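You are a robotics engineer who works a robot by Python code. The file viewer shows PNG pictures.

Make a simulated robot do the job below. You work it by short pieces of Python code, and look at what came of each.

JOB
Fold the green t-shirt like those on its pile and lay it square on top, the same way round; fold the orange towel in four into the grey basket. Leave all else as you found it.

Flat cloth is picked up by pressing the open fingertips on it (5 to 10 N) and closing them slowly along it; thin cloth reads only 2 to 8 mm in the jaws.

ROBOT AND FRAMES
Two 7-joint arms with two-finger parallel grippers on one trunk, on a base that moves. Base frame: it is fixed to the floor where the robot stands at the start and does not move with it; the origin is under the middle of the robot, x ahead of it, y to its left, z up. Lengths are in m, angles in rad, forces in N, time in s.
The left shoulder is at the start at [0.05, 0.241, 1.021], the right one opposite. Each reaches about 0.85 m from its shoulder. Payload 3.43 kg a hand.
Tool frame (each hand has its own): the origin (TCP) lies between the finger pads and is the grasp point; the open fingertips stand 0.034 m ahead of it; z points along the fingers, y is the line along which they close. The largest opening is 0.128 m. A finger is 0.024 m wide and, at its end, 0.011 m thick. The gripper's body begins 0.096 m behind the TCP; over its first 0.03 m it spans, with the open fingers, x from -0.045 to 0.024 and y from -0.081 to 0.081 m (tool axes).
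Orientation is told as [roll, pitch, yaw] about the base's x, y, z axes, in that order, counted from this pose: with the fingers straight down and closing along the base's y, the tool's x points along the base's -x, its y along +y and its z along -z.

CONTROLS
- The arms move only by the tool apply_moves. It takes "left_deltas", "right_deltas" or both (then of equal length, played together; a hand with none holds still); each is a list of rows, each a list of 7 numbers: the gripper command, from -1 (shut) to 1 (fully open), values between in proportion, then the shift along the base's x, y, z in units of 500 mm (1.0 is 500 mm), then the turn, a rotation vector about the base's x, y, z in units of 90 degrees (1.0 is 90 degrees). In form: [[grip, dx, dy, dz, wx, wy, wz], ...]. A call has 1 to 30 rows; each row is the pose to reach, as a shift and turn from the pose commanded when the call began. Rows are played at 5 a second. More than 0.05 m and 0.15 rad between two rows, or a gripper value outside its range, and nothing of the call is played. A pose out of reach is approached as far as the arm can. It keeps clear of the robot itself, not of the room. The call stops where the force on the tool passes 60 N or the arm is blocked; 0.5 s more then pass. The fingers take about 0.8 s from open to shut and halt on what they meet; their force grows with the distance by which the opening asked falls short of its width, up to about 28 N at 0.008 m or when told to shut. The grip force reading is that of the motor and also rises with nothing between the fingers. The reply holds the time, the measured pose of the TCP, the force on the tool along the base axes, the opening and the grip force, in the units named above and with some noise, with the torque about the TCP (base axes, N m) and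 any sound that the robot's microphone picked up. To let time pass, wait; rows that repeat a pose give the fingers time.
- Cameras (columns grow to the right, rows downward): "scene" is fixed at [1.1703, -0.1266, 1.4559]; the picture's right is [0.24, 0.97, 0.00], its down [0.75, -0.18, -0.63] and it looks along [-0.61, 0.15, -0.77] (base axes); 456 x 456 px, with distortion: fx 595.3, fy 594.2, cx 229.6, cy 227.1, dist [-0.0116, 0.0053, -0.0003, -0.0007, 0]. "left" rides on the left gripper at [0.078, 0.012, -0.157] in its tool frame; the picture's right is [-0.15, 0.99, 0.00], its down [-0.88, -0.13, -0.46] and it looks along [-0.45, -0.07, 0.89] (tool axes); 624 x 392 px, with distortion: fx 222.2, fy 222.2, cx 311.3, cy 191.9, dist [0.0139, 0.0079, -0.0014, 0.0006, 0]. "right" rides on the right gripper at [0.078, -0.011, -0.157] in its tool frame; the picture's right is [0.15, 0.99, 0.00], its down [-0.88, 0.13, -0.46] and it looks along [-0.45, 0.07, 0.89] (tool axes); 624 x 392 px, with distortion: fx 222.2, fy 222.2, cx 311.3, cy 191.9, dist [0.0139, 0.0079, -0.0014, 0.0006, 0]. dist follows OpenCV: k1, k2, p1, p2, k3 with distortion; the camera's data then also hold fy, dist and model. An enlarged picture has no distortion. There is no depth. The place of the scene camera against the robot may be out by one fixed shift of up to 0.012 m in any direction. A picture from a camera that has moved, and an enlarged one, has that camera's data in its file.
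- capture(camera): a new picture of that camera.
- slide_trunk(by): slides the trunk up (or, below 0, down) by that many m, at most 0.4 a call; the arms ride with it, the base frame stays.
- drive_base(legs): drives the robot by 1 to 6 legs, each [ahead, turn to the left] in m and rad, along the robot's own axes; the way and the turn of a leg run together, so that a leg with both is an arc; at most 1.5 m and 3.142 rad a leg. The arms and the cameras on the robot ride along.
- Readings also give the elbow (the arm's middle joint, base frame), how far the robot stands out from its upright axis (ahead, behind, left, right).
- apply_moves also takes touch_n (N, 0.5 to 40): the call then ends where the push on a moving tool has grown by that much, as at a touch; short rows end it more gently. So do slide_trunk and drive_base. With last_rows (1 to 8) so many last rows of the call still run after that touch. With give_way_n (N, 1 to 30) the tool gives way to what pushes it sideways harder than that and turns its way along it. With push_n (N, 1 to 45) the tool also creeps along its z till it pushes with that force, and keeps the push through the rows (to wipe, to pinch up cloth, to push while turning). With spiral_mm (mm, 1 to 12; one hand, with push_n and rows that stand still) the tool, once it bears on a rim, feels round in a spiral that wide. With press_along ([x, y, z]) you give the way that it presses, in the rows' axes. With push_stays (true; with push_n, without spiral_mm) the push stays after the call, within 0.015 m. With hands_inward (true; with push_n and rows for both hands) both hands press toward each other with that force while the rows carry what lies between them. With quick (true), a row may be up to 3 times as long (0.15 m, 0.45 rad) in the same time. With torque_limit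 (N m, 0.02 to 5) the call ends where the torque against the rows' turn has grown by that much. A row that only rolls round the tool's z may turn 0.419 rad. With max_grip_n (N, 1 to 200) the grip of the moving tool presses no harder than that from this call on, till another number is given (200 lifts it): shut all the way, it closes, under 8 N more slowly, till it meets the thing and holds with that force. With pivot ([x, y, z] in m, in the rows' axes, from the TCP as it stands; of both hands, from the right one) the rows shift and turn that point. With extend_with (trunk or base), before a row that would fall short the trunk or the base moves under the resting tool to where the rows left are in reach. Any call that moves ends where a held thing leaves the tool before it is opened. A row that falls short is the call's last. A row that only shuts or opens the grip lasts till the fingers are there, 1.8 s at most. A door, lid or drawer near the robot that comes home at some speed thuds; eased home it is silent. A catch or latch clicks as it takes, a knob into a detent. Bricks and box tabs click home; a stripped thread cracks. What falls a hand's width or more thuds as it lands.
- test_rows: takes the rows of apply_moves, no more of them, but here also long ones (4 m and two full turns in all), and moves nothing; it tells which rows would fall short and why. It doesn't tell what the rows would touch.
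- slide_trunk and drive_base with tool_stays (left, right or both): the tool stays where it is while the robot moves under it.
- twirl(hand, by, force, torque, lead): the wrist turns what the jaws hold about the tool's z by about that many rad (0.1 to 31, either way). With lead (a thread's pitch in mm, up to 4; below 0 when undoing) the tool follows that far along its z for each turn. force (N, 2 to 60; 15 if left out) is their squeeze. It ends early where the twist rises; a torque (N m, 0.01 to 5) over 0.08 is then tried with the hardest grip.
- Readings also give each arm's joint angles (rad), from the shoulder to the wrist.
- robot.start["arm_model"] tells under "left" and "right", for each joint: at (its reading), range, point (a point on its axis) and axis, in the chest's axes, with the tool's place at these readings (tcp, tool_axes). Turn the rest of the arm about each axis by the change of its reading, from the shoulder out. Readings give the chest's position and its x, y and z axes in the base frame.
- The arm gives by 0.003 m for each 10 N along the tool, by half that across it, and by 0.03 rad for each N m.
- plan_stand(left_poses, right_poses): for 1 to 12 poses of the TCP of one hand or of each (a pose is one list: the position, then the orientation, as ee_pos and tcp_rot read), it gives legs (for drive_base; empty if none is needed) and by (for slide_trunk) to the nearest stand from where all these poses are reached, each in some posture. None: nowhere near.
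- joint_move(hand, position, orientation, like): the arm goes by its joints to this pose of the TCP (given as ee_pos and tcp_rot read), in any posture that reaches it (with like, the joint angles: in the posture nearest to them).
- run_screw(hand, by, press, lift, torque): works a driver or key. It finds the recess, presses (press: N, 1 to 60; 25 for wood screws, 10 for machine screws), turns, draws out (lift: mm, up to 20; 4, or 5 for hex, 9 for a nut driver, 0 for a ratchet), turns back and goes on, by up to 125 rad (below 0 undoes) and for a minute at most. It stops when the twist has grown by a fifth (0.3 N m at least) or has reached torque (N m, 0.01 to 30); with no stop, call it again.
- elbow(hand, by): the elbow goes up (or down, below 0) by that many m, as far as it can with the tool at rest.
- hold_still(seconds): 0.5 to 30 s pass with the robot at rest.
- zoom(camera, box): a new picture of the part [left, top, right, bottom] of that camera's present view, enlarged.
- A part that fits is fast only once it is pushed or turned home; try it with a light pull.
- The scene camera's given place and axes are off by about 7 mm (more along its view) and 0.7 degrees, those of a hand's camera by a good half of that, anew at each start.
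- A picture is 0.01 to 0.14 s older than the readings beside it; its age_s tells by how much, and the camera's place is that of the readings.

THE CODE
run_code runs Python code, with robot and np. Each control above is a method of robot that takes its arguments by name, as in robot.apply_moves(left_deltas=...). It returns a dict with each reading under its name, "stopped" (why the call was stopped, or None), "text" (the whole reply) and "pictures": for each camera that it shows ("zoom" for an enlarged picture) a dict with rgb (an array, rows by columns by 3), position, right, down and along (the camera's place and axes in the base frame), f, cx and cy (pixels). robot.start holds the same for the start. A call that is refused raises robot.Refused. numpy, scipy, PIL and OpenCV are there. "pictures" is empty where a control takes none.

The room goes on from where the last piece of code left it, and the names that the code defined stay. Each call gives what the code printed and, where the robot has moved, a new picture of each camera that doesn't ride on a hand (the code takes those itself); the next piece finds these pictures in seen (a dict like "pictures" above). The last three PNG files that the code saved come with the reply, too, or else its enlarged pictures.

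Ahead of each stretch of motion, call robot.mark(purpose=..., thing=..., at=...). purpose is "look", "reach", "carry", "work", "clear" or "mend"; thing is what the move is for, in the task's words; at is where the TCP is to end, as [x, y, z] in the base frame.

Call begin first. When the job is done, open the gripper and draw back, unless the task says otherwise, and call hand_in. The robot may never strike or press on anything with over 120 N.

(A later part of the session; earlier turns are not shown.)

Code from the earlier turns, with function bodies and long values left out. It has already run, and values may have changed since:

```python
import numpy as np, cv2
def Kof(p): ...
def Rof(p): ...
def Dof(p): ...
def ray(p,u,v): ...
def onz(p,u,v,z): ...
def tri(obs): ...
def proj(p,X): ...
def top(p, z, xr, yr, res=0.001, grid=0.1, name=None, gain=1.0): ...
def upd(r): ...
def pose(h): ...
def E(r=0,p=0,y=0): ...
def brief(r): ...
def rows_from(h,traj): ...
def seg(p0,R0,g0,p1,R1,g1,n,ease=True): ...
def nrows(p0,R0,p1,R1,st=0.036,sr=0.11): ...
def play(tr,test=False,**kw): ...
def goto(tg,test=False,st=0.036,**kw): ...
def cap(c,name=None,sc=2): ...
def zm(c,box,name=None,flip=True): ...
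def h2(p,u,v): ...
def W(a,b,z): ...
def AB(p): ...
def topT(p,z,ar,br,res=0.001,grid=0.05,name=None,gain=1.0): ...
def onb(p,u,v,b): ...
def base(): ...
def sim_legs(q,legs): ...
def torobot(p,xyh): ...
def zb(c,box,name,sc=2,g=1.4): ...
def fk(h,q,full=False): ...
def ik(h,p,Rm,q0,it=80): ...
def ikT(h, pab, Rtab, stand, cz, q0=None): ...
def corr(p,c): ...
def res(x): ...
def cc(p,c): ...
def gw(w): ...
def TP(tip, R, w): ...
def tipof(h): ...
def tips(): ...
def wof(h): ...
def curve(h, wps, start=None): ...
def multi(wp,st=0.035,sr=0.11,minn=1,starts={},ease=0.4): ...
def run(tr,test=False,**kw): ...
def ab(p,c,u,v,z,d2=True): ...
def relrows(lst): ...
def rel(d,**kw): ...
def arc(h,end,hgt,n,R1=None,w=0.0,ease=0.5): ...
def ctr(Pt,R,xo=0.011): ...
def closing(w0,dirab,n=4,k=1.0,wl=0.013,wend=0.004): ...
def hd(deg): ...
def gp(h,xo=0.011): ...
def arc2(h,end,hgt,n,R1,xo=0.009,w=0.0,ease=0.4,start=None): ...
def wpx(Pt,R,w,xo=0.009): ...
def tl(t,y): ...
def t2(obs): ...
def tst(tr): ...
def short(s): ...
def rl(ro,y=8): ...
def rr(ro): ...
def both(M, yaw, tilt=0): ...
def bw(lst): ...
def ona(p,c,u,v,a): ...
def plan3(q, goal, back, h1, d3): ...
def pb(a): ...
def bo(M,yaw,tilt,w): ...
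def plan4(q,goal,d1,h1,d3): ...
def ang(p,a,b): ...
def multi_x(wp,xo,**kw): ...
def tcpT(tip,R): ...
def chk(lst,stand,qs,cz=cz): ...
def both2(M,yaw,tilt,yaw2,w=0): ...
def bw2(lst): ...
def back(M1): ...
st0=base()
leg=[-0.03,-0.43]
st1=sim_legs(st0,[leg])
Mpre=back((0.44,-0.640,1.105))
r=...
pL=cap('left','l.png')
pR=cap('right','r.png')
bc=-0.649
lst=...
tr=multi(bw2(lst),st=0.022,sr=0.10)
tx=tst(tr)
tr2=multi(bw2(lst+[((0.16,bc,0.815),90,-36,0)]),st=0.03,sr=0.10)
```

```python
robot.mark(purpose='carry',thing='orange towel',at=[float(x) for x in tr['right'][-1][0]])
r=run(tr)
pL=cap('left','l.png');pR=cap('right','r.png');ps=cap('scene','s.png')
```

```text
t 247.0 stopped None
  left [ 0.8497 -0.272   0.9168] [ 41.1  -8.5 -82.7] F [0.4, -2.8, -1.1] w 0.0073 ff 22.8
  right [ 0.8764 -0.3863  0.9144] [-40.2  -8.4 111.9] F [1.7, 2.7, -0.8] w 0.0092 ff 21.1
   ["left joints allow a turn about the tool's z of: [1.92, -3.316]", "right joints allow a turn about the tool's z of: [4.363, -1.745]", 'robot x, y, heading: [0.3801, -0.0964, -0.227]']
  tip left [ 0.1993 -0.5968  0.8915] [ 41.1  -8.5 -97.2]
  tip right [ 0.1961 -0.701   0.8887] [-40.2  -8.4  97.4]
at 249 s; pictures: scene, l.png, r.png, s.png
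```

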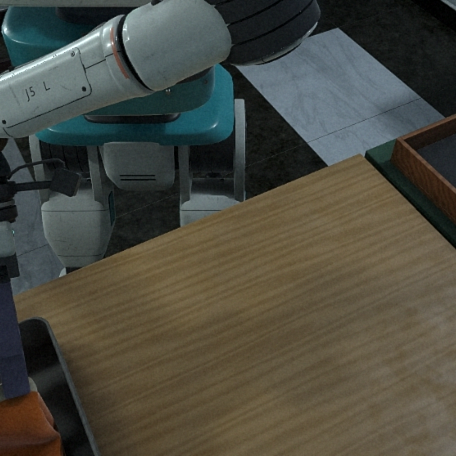

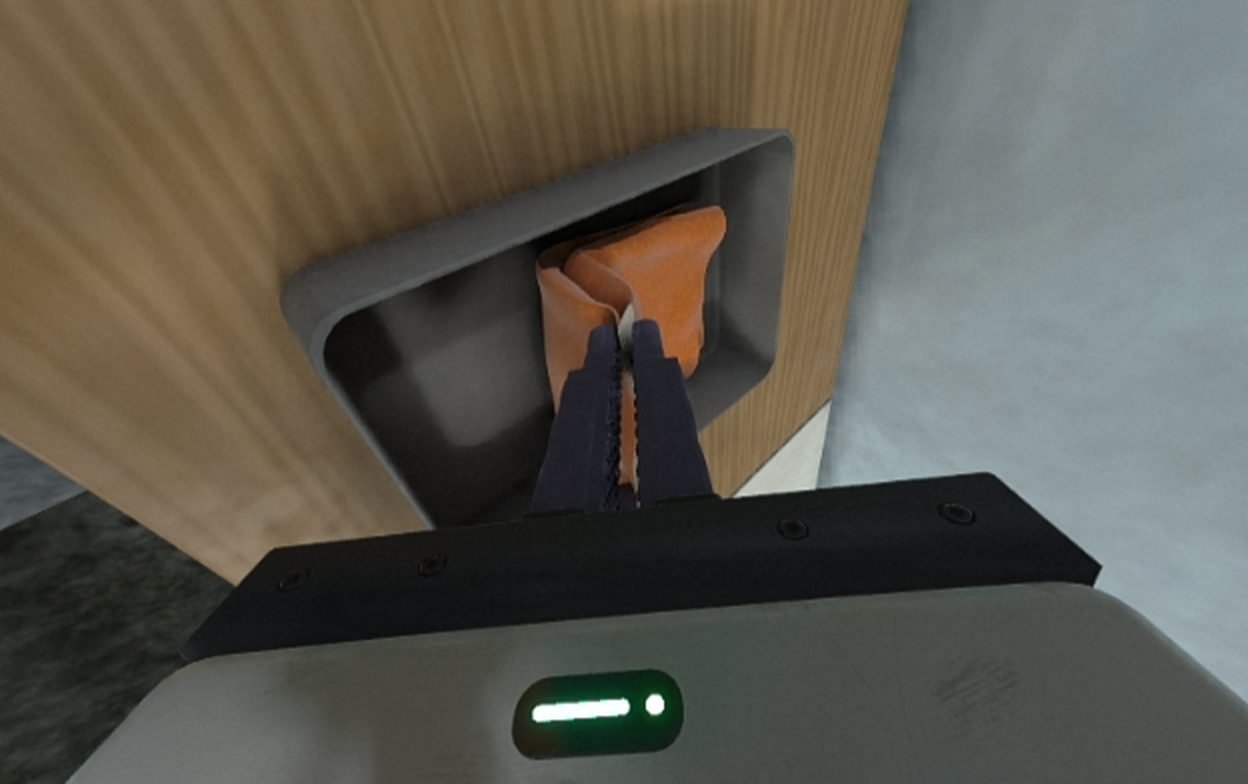

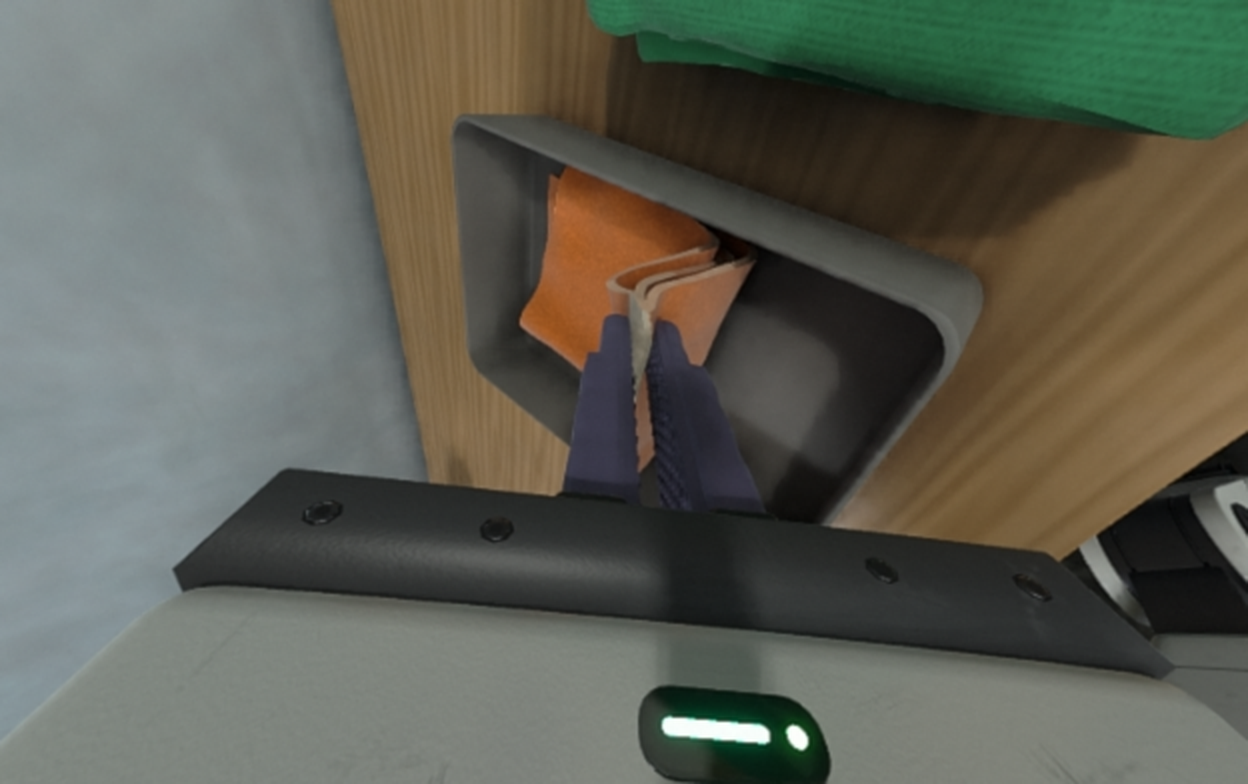

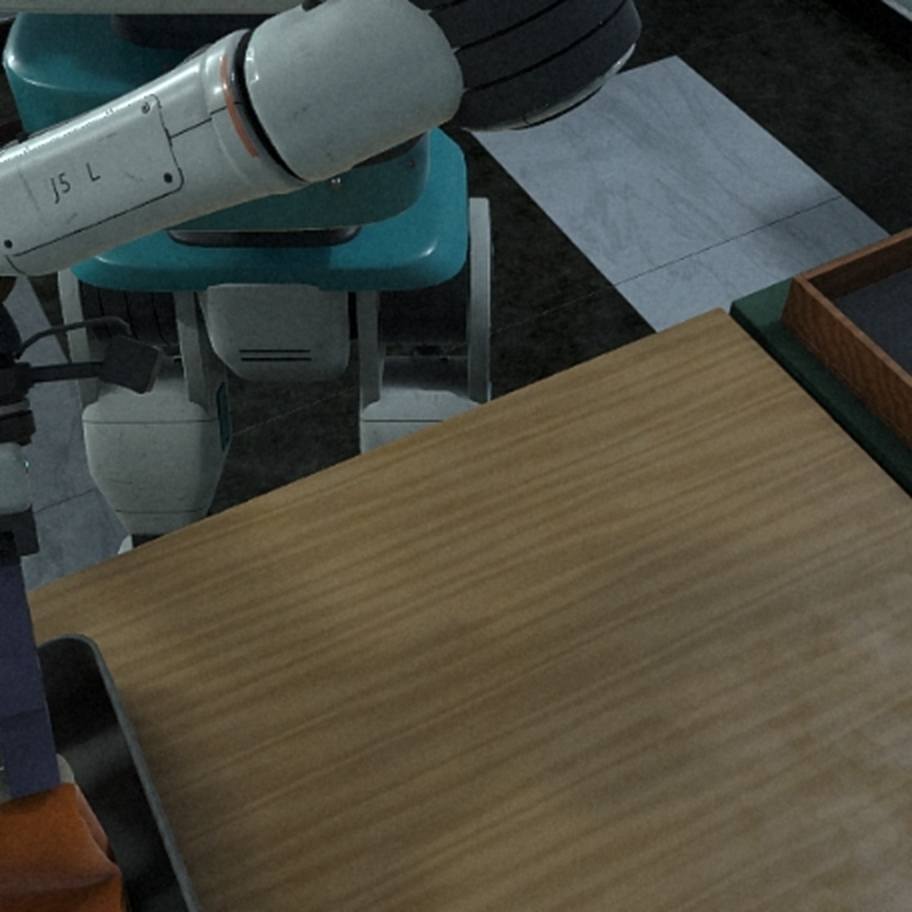

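```python
print('end fold side',t2([(pL,'left',724,212),(pR,'right',520,322)]))
print('end open side',t2([(pL,'left',690,376),(pR,'right',568,167)]))
print('L',[ab(pL,'left',u,v,0.797) for u,v in [(724,212),(702,330),(690,376)]],'R',[ab(pR,'right',u,v,0.797) for u,v in [(520,322),(568,167),(550,176),(545,250)]])
print('near rim',[ab(pL,'left',u,v,0.848) for u,v in [(322,370),(430,520)]],[ab(pR,'right',u,v,0.848) for u,v in [(945,362),(835,512)]],ab(ps,'scene',50,641,0.848))
zl=zb('left',[250,85,400,215],'zl.png');zr=zb('right',[240,70,400,205],'zr.png')
```

```text
end fold side (array([ 0.3674, -0.5987,  0.8154]), array([0.0008, 0.0008]))
end open side (array([ 0.3293, -0.7347,  0.8071]), array([0.0009, 0.0009]))
L [array([ 0.3918, -0.6089,  0.797 ]), array([ 0.3603, -0.7052,  0.797 ]), array([ 0.341 , -0.7468,  0.797 ])] R [array([ 0.389 , -0.5811,  0.797 ]), array([ 0.3383, -0.7315,  0.797 ]), array([ 0.3561, -0.7207,  0.797 ]), array([ 0.3582, -0.6643,  0.797 ])]
near rim [array([ 0.092 , -0.5657,  0.848 ]), array([ 0.0928, -0.6623,  0.848 ])] [array([ 0.0877, -0.7358,  0.848 ]), array([ 0.0868, -0.6454,  0.848 ])] [ 0.0897 -0.5673  0.848 ]
at 252 s; pictures: zl.png, zr.png
```

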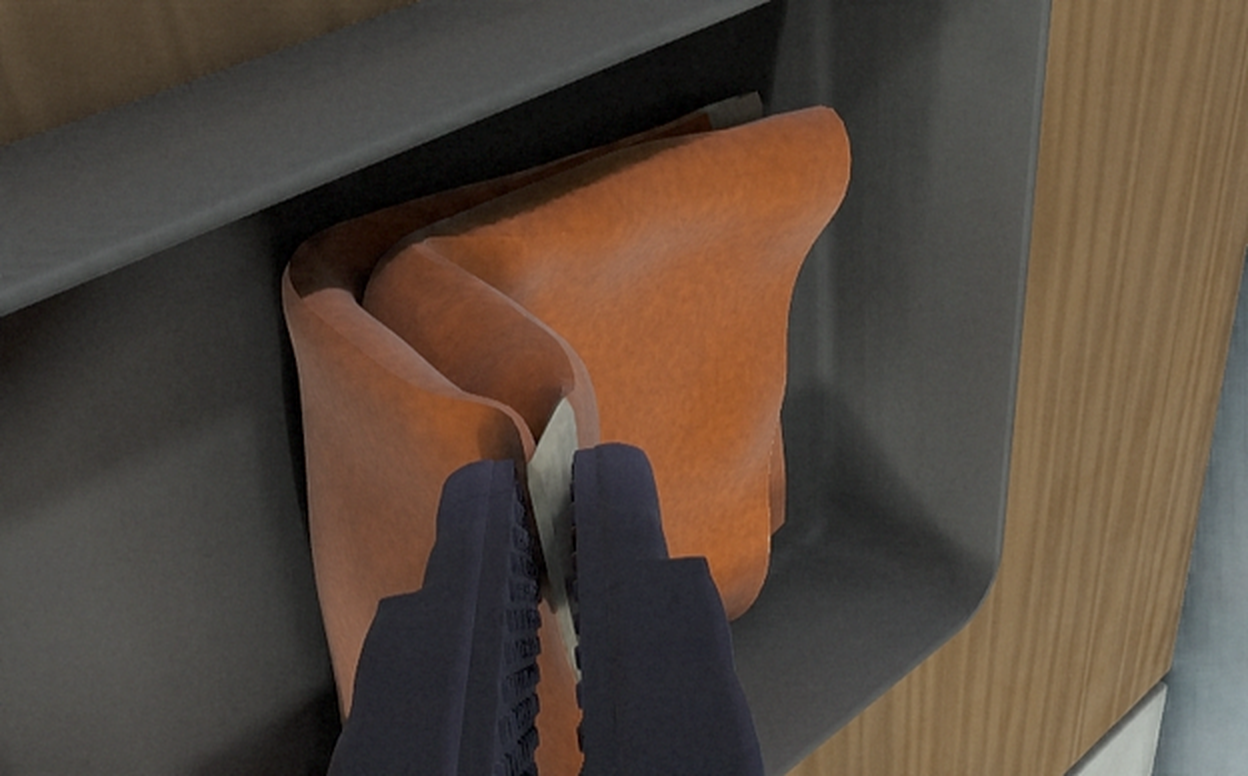

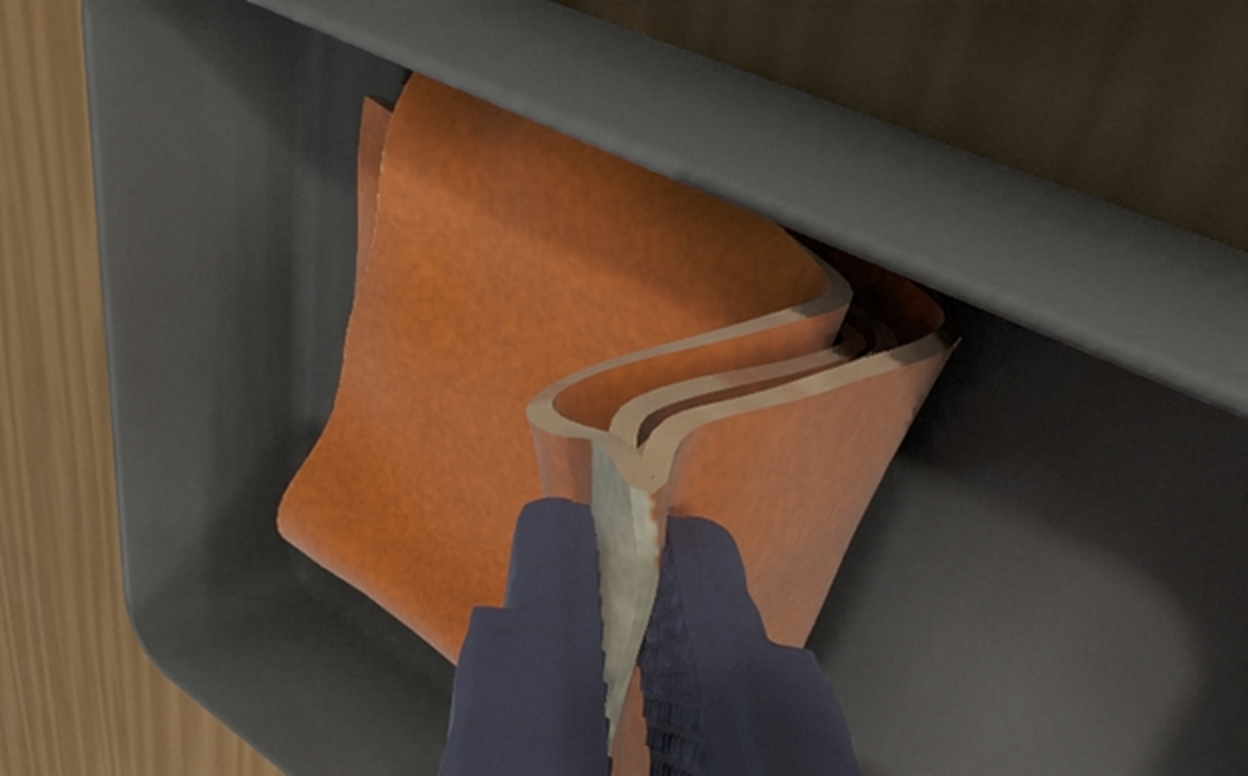

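```python
lst=[((0.165,-0.651,0.853),90,-31,0),((0.142,-0.652,0.816),90,-22,0)]
tr=multi(bw2(lst),st=0.016,sr=0.08);tx=tst(tr);print(len(tr['left']),tx)
assert 'every row' in tx
robot.mark(purpose='carry',thing='orange towel',at=[float(x) for x in tr['right'][-1][0]])
r=run(tr)
pL=cap('left','l.png');pR=cap('right','r.png');zs=zb('scene',[0,300,110,410],'zs.png')
```

```text
6 every row is in reach
t 256.3 stopped None
  left [ 0.8064 -0.2867  0.8477] [ 22.4 -10.3 -79.5] F [1.5, 0.1, 0.4] w 0.007 ff 22.3
  right [ 0.8311 -0.4004  0.8465] [-21.9 -10.2 108.7] F [1.4, 2.0, -2.0] w 0.0081 ff 21.8
   ["left joints allow a turn about the tool's z of: [3.665, -3.142]", "right joints allow a turn about the tool's z of: [4.363, -1.571]", 'robot x, y, heading: [0.3801, -0.0964, -0.227]']
  tip left [ 0.1445 -0.6002  0.8168] [ 22.4 -10.3 -94. ]
  tip right [ 0.1396 -0.7034  0.8154] [-21.9 -10.2  94.2]
at 256 s; pictures: scene, l.png, r.png, zs.png
```

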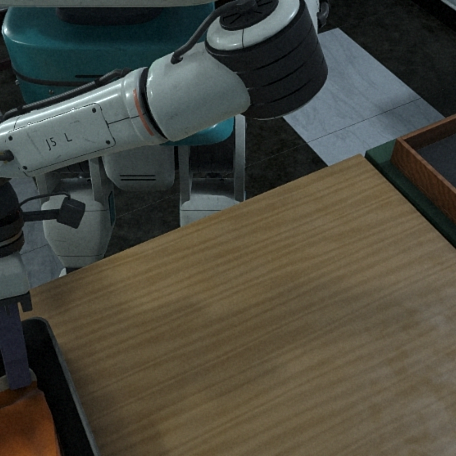

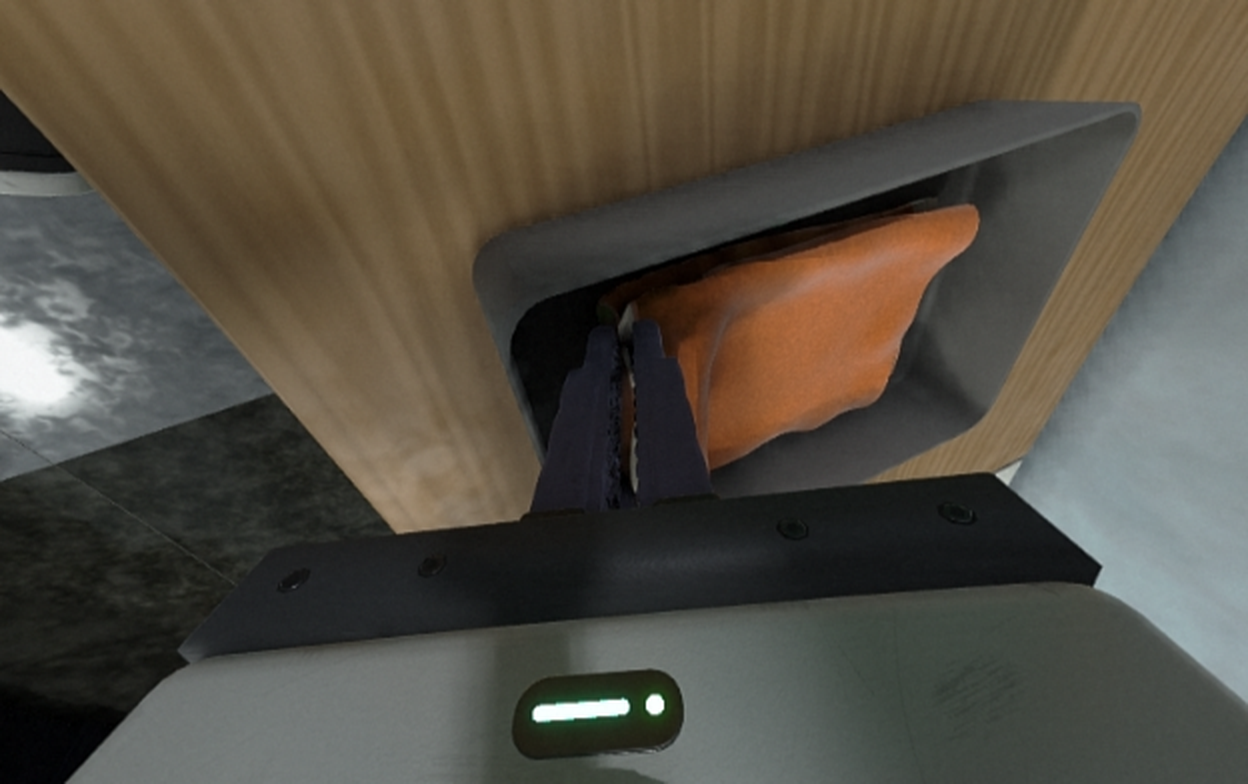

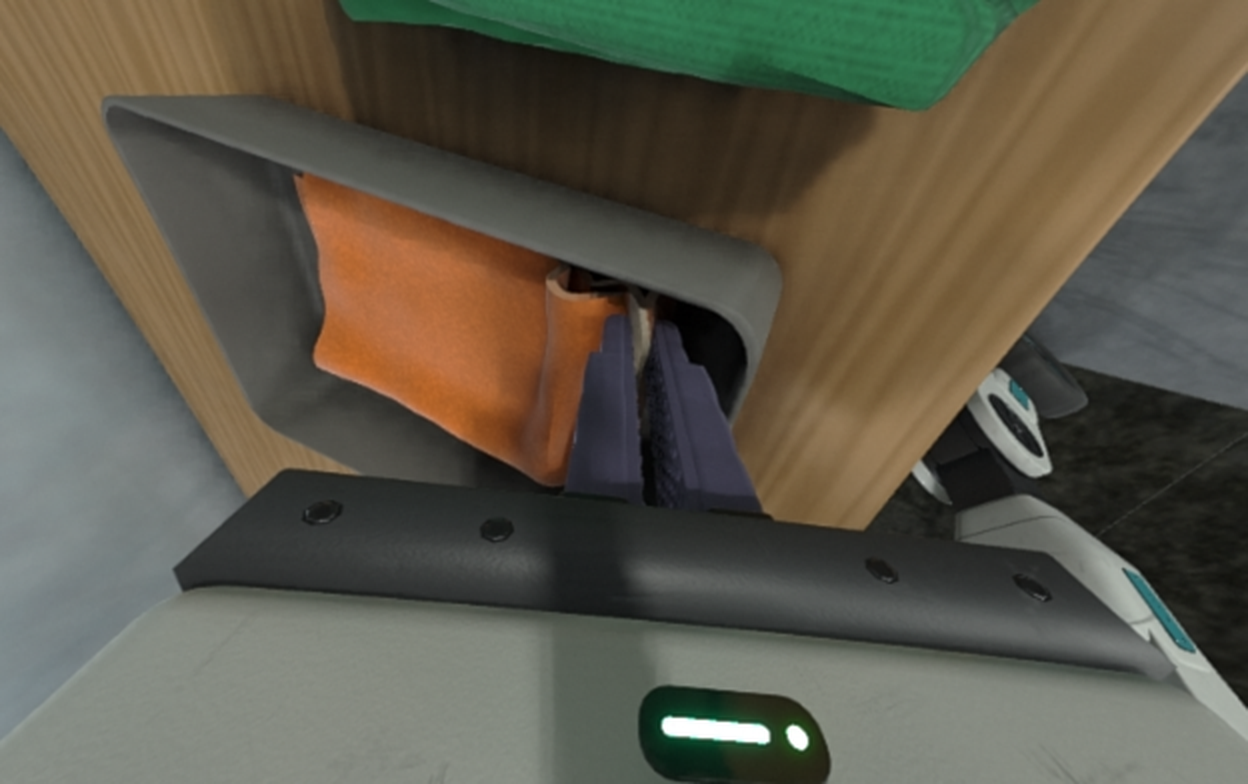

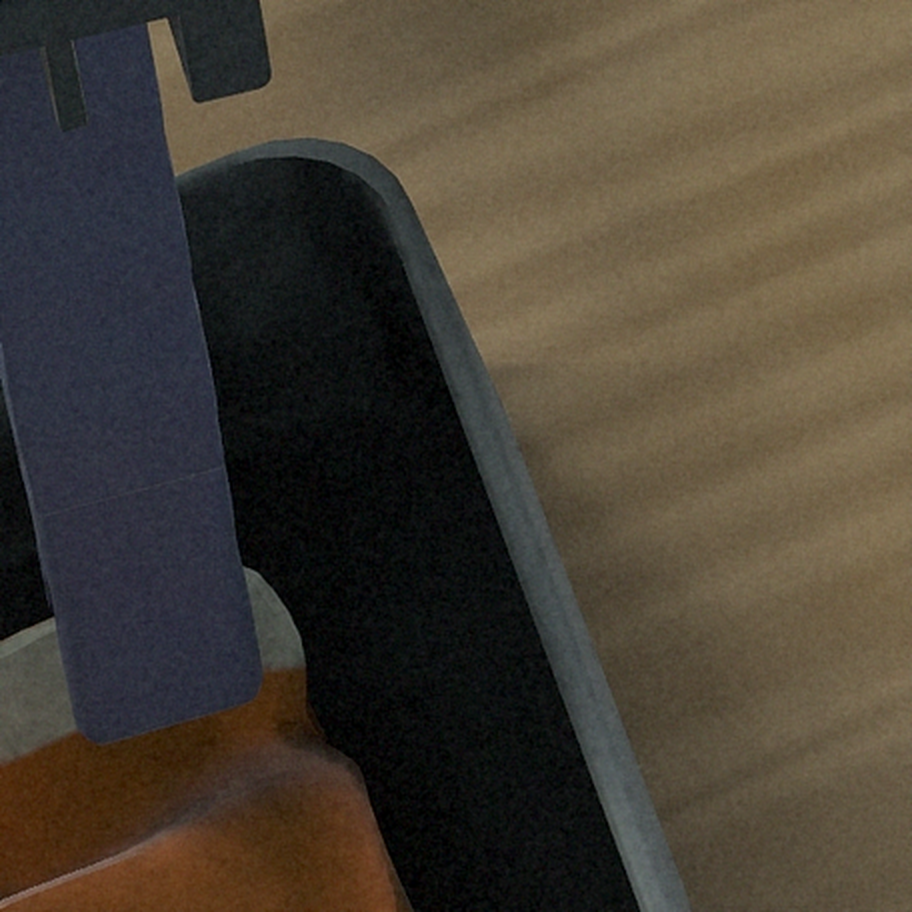

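```python
zl=zb('left',[250,110,400,240],'zl.png',g=2.0);zr=zb('right',[245,110,395,250],'zr.png',g=2.0)
print('end fold side',t2([(pL,'left',976,215),(pR,'right',316,362)]))
print('hump',t2([(pL,'left',725,318),(pR,'right',535,470)]),t2([(pL,'left',707,455),(pR,'right',549,282)]))
```

```text
end fold side (array([ 0.3659, -0.5977,  0.8163]), array([0.0007, 0.0007]))
hump (array([ 0.1872, -0.5961,  0.826 ]), array([0.0054, 0.0054])) (array([ 0.1918, -0.7131,  0.8044]), array([0.0019, 0.0019]))
at 256 s; pictures: zl.png, zr.png
```

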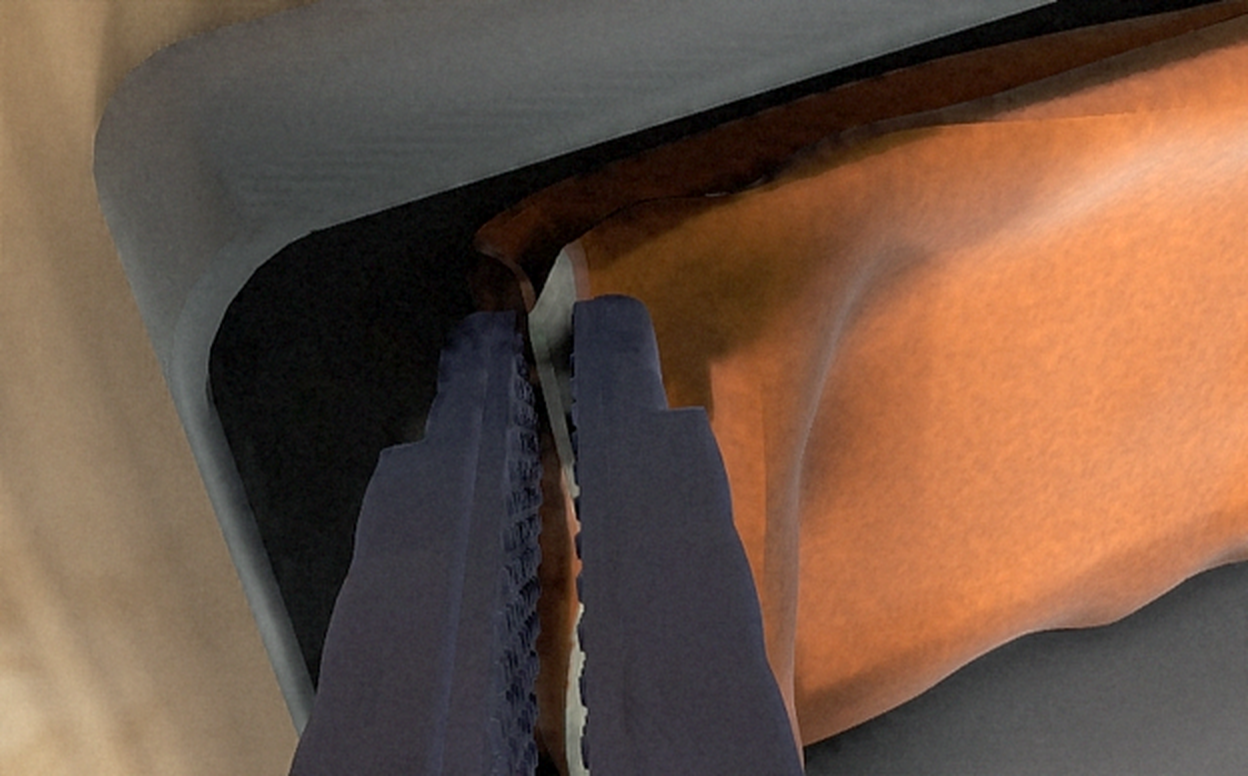

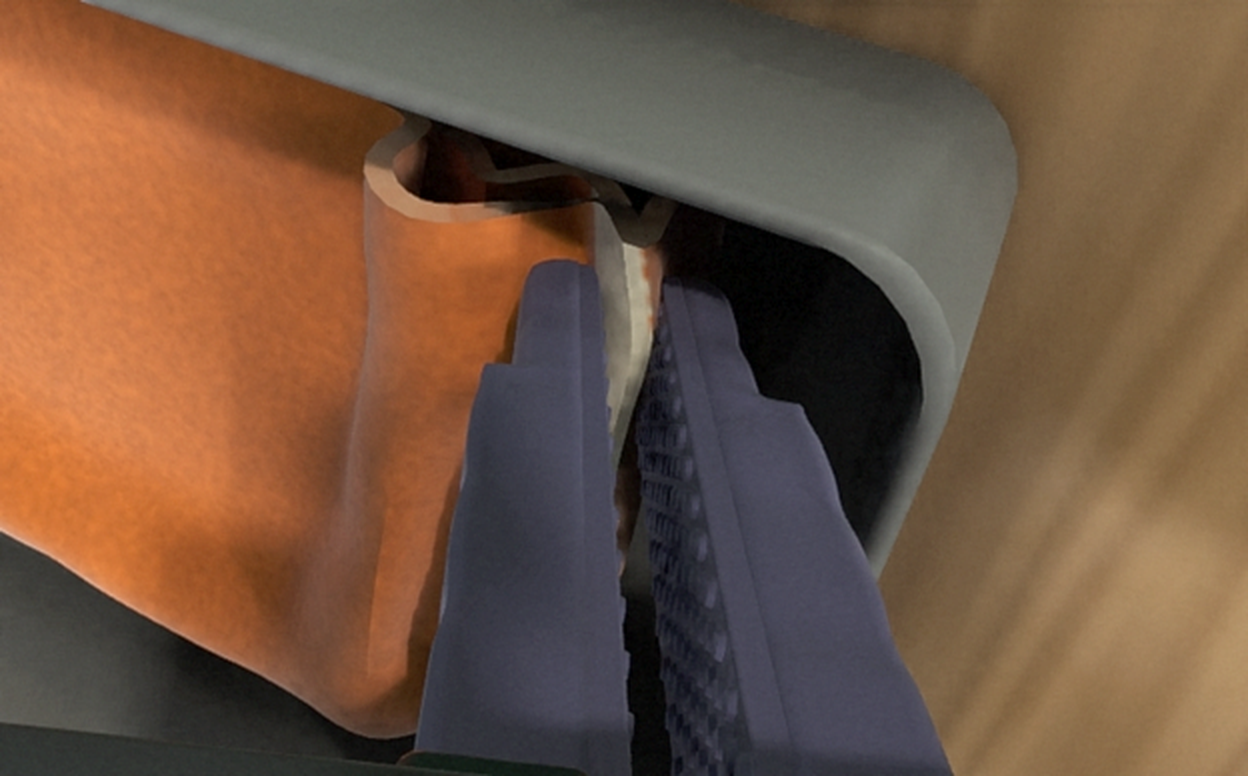

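```python
lst=[((0.126,-0.652,0.820),91.5,-9,0)]
tr=multi(bw2(lst),st=0.01,sr=0.07);tx=tst(tr);print(len(tr['left']),tx)
assert 'every row' in tx
robot.mark(purpose='carry',thing='orange towel',at=[float(x) for x in tr['right'][-1][0]])
r=run(tr)
pL=cap('left','l.png');pR=cap('right','r.png');zr=zb('right',[245,110,395,250],'zr.png',g=2.0)
```

```text
4 every row is in reach
t 257.6 stopped None
  left [ 0.7962 -0.2896  0.8524] [  9.4 -11.1 -75.8] F [0.6, -0.2, 0.0] w 0.0069 ff 21.9
  right [ 0.8248 -0.4033  0.853 ] [ -9.2 -11.  108.3] F [1.3, 1.7, 0.1] w 0.0078 ff 20.4
   ["left joints allow a turn about the tool's z of: [3.491, -3.142]", "right joints allow a turn about the tool's z of: [4.363, -1.571]", 'robot x, y, heading: [0.3801, -0.0964, -0.227]']
  tip left [ 0.1269 -0.6004  0.8195] [  9.4 -11.1 -90.3]
  tip right [ 0.1256 -0.7044  0.8201] [ -9.2 -11.   93.8]
at 258 s; pictures: scene, l.png, r.png, zr.png
```

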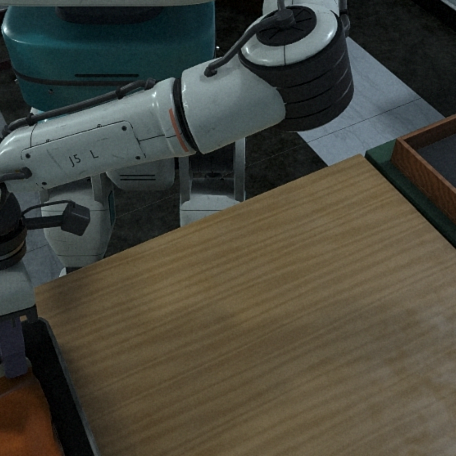

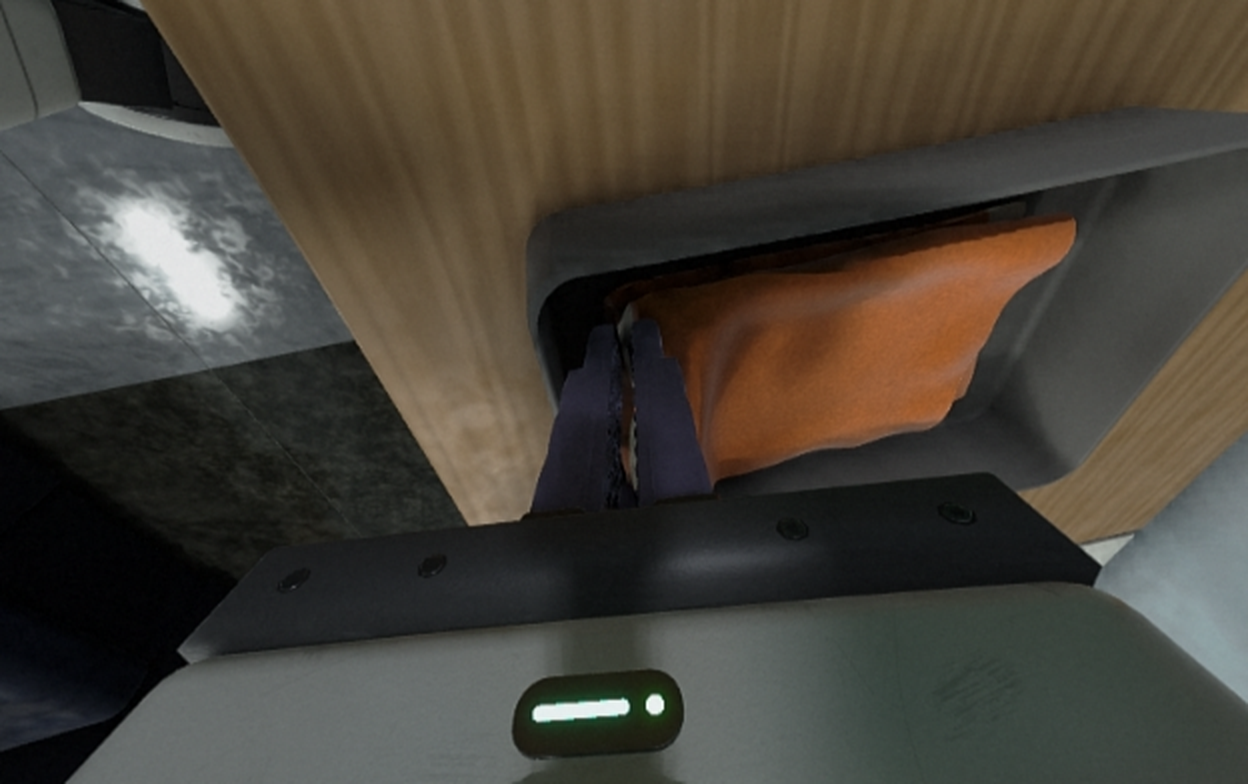

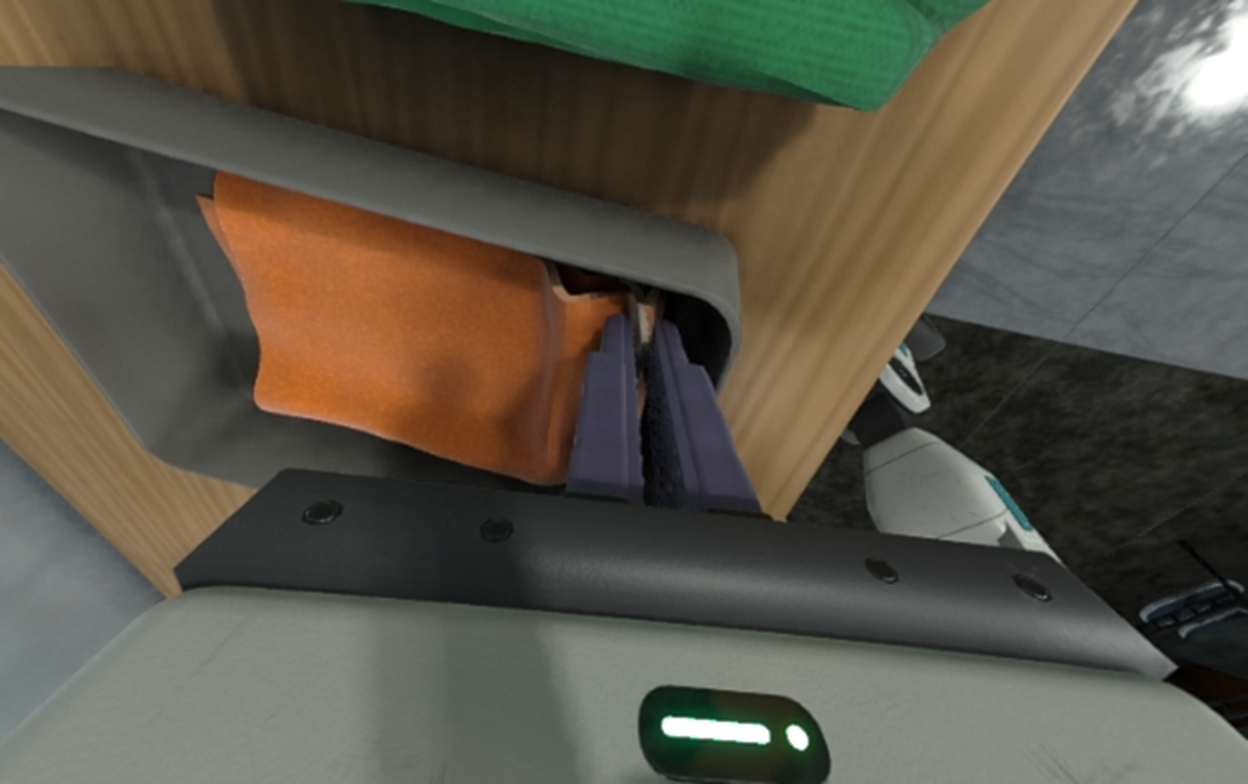

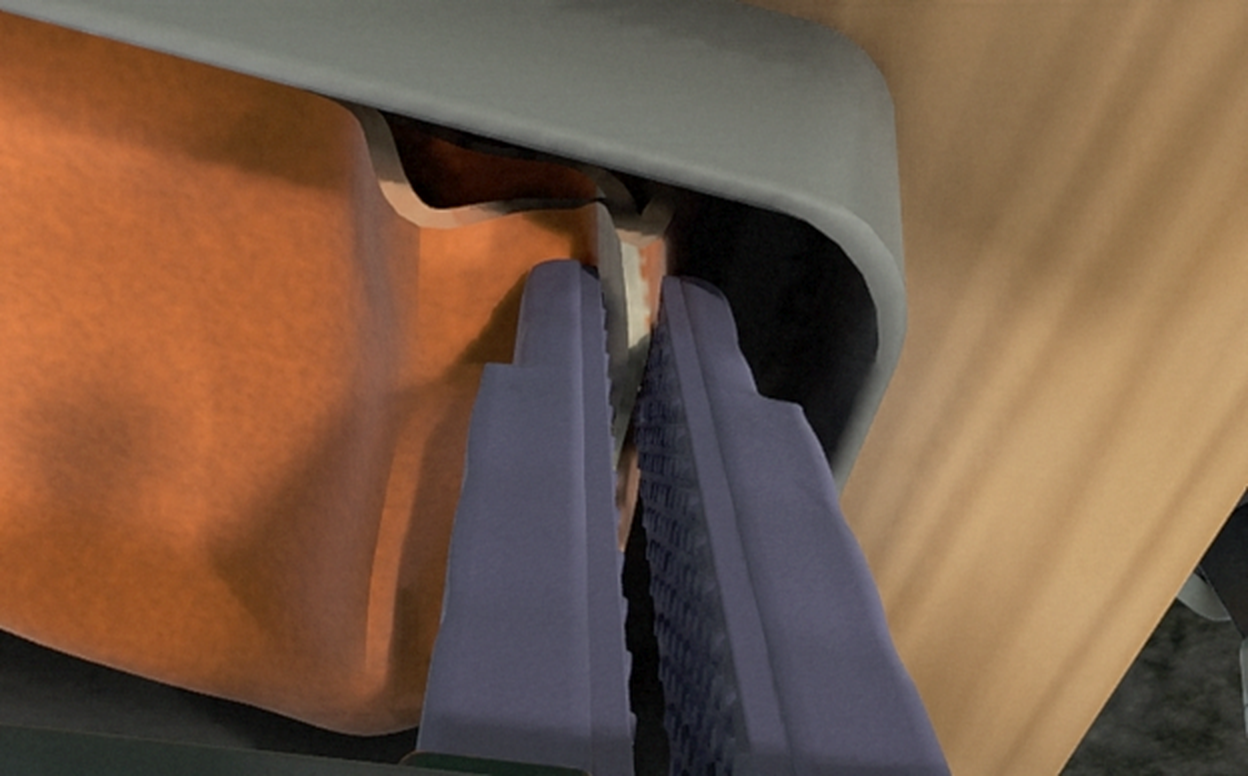

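```python
robot.mark(purpose='clear',thing='orange towel',at=[float(x) for x in W(0.125,-0.715,0.97)])
def rr_(s): return [(0.014,0.002,0,0),(0.021,0.004,0,0.001),(0.021,0.004,0,0.001),(0.022,0.004,0.001*s,0.012),(0.024,0.003,0.004*s,0.034),(0.03,0.002,0.009*s,0.065),(0.045,0.002,0.014*s,0.098),(0.06,0.002,0.018*s,0.12)]
r=rel({'left':rr_(1),'right':rr_(-1)})
pL=cap('left','l.png');pR=cap('right','r.png');ps=cap('scene','s.png')
```

```text
t 259.7 stopped None
  left [ 0.7925 -0.2711  0.9729] [  9.7 -11.1 -75.4] F [0.6, 0.4, -0.9] w 0.0601 ff 0.0
  right [ 0.8312 -0.42    0.9734] [ -9.2 -11.2 108.2] F [1.4, 2.2, -1.3] w 0.0599 ff 0.0
   ["left joints allow a turn about the tool's z of: [3.491, -2.443]", "right joints allow a turn about the tool's z of: [4.363, -1.571]", 'robot x, y, heading: [0.3802, -0.0964, -0.227]']
  tip left [ 0.1281 -0.5815  0.94  ] [  9.7 -11.1 -89.9]
  tip right [ 0.1276 -0.722   0.9405] [ -9.2 -11.2  93.7]
at 260 s; pictures: scene, l.png, r.png, s.png
```

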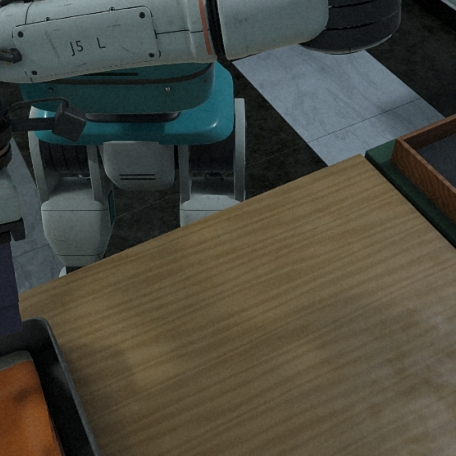

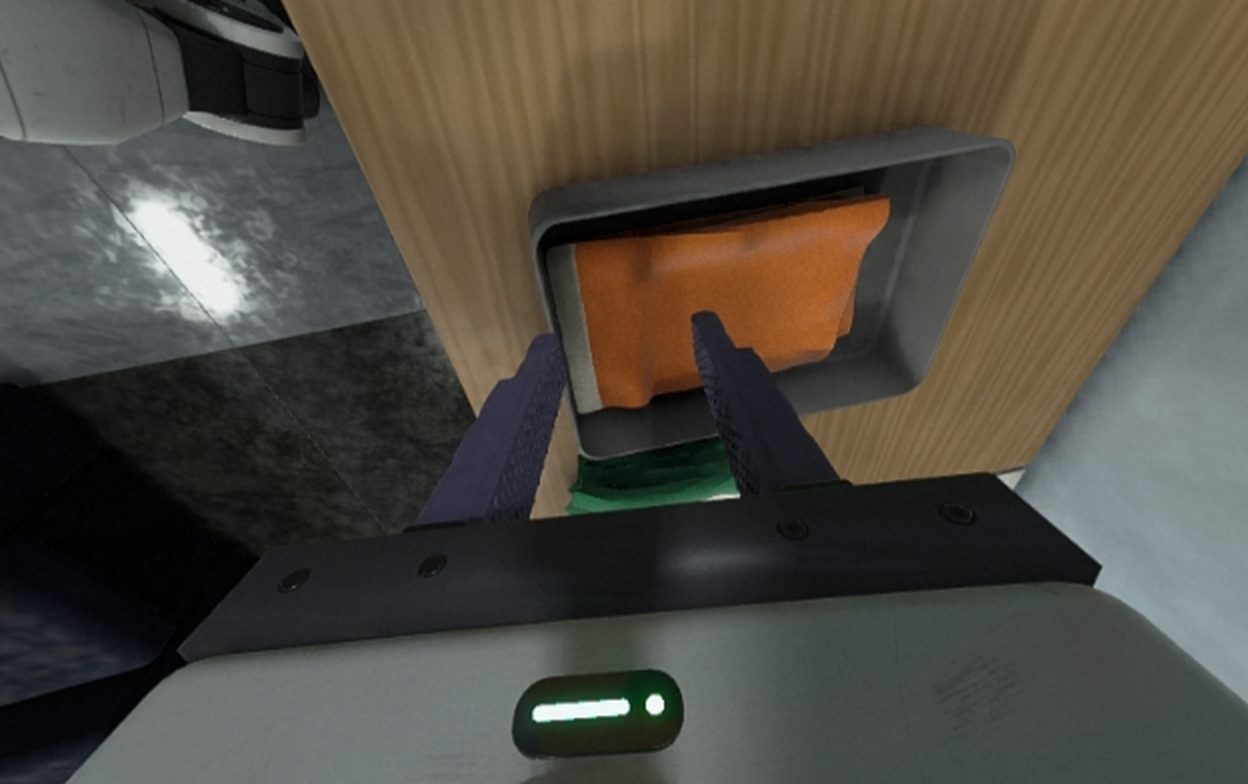

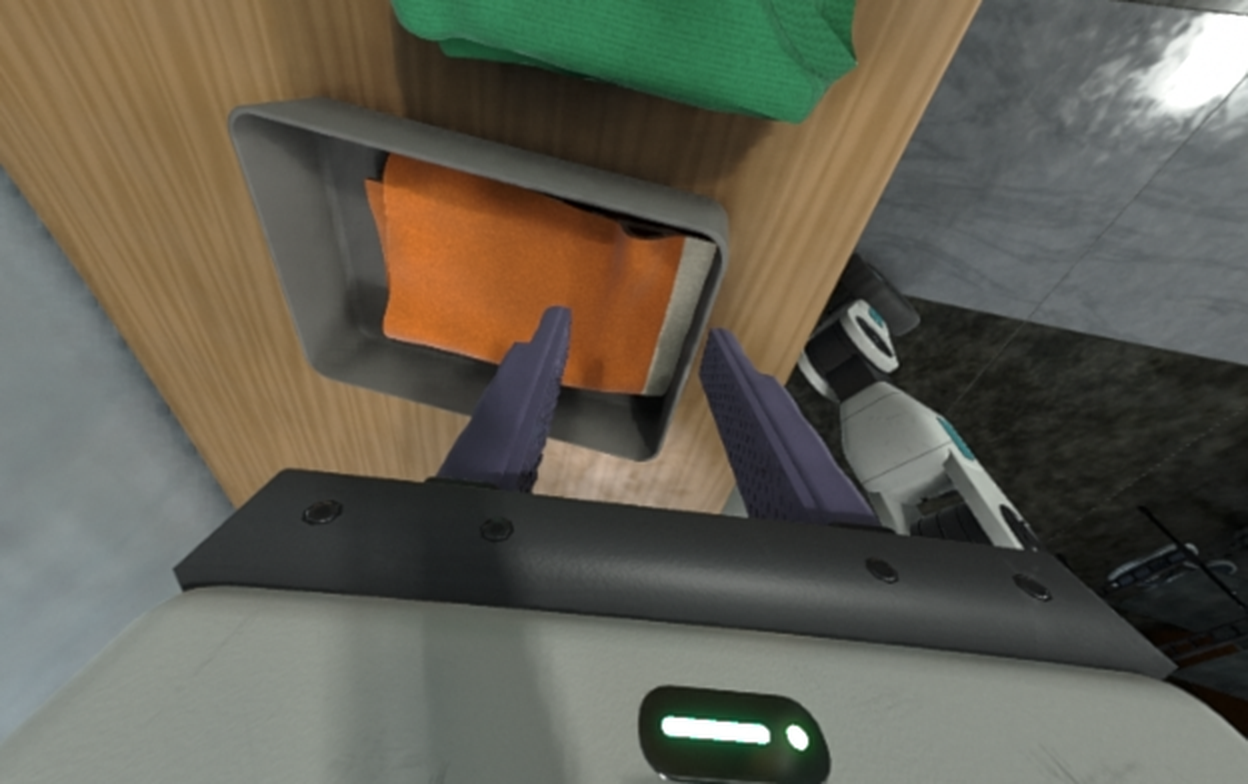

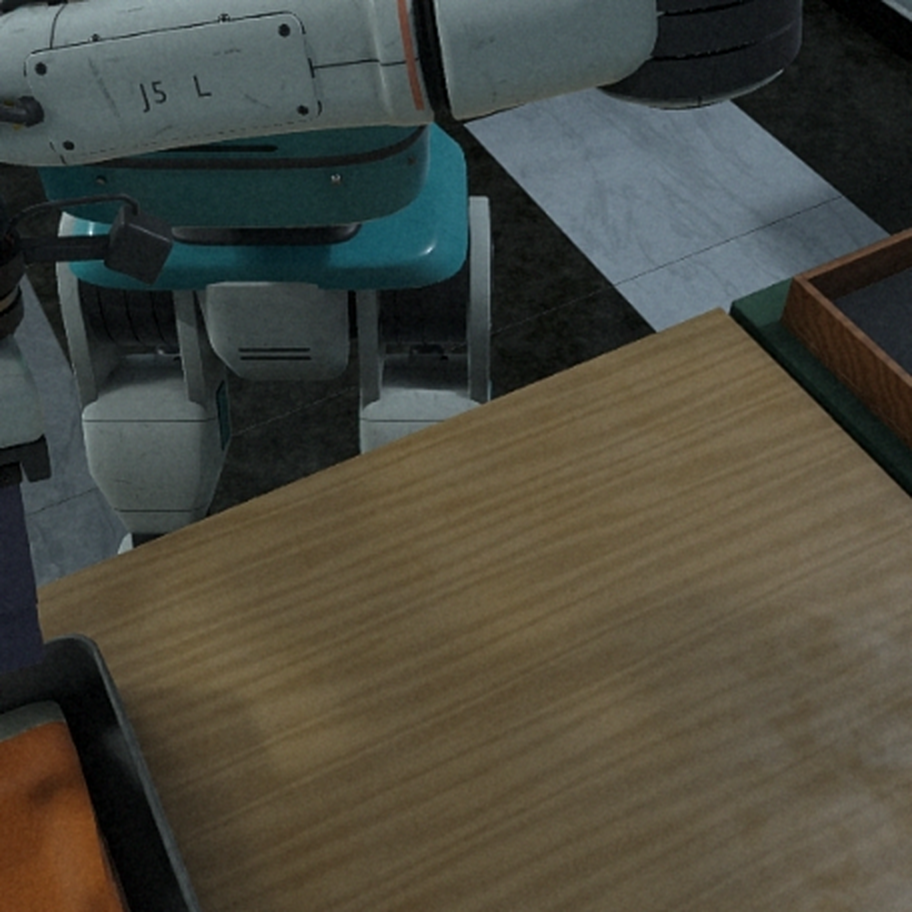

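```python
print('fold left',t2([(pL,'left',549,248),(pR,'right',659,395)]),'fold right',t2([(pL,'left',581,414),(pR,'right',715,243)]))
print('stripe left',t2([(pL,'left',574,243),(pR,'right',643,393)]),'stripe right',t2([(pL,'left',603,408),(pR,'right',686,237)]))
print('end left',t2([(pL,'left',889,199),(pR,'right',384,333)]),'end right',t2([(pL,'left',832,352),(pR,'right',390,155)]),t2([(pL,'left',849,333),(pR,'right',365,180)]))
print('rim',t2([(pL,'left',1012,145),(pR,'right',320,373)]),t2([(pL,'left',918,388),(pR,'right',232,115)]),t2([(pL,'left',585,458),(pR,'right',722,238)]),t2([(pL,'left',540,230),(pR,'right',652,458)]))
zl=zb('left',[255,70,465,235],'zl.png',g=1.8);zr=zb('right',[165,60,375,215],'zr.png',g=1.6);zs=zb('scene',[0,320,136,456],'zs.png',g=2.5)
```

```text
fold left (array([ 0.0994, -0.5814,  0.7965]), array([0.0008, 0.0008])) fold right (array([ 0.0949, -0.7306,  0.8082]), array([0.0018, 0.0018]))
stripe left (array([ 0.1158, -0.5804,  0.7983]), array([0.0026, 0.0026])) stripe right (array([ 0.1151, -0.7295,  0.8074]), array([0.0021, 0.0021]))
end left (array([ 0.3491, -0.5846,  0.8129]), array([0.0006, 0.0006])) end right (array([ 0.3387, -0.7287,  0.793 ]), array([0.005, 0.005])) (array([ 0.3541, -0.7088,  0.797 ]), array([0.0008, 0.0008]))
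rim (array([ 0.3919, -0.5514,  0.8491]), array([0.001, 0.001])) (array([ 0.3956, -0.7463,  0.8473]), array([0.0015, 0.0015])) (array([ 0.0933, -0.7474,  0.8461]), array([0.0001, 0.0001])) (array([ 0.0953, -0.5523,  0.8465]), array([0.0033, 0.0033]))
at 260 s; pictures: zl.png, zr.png, zs.png
```

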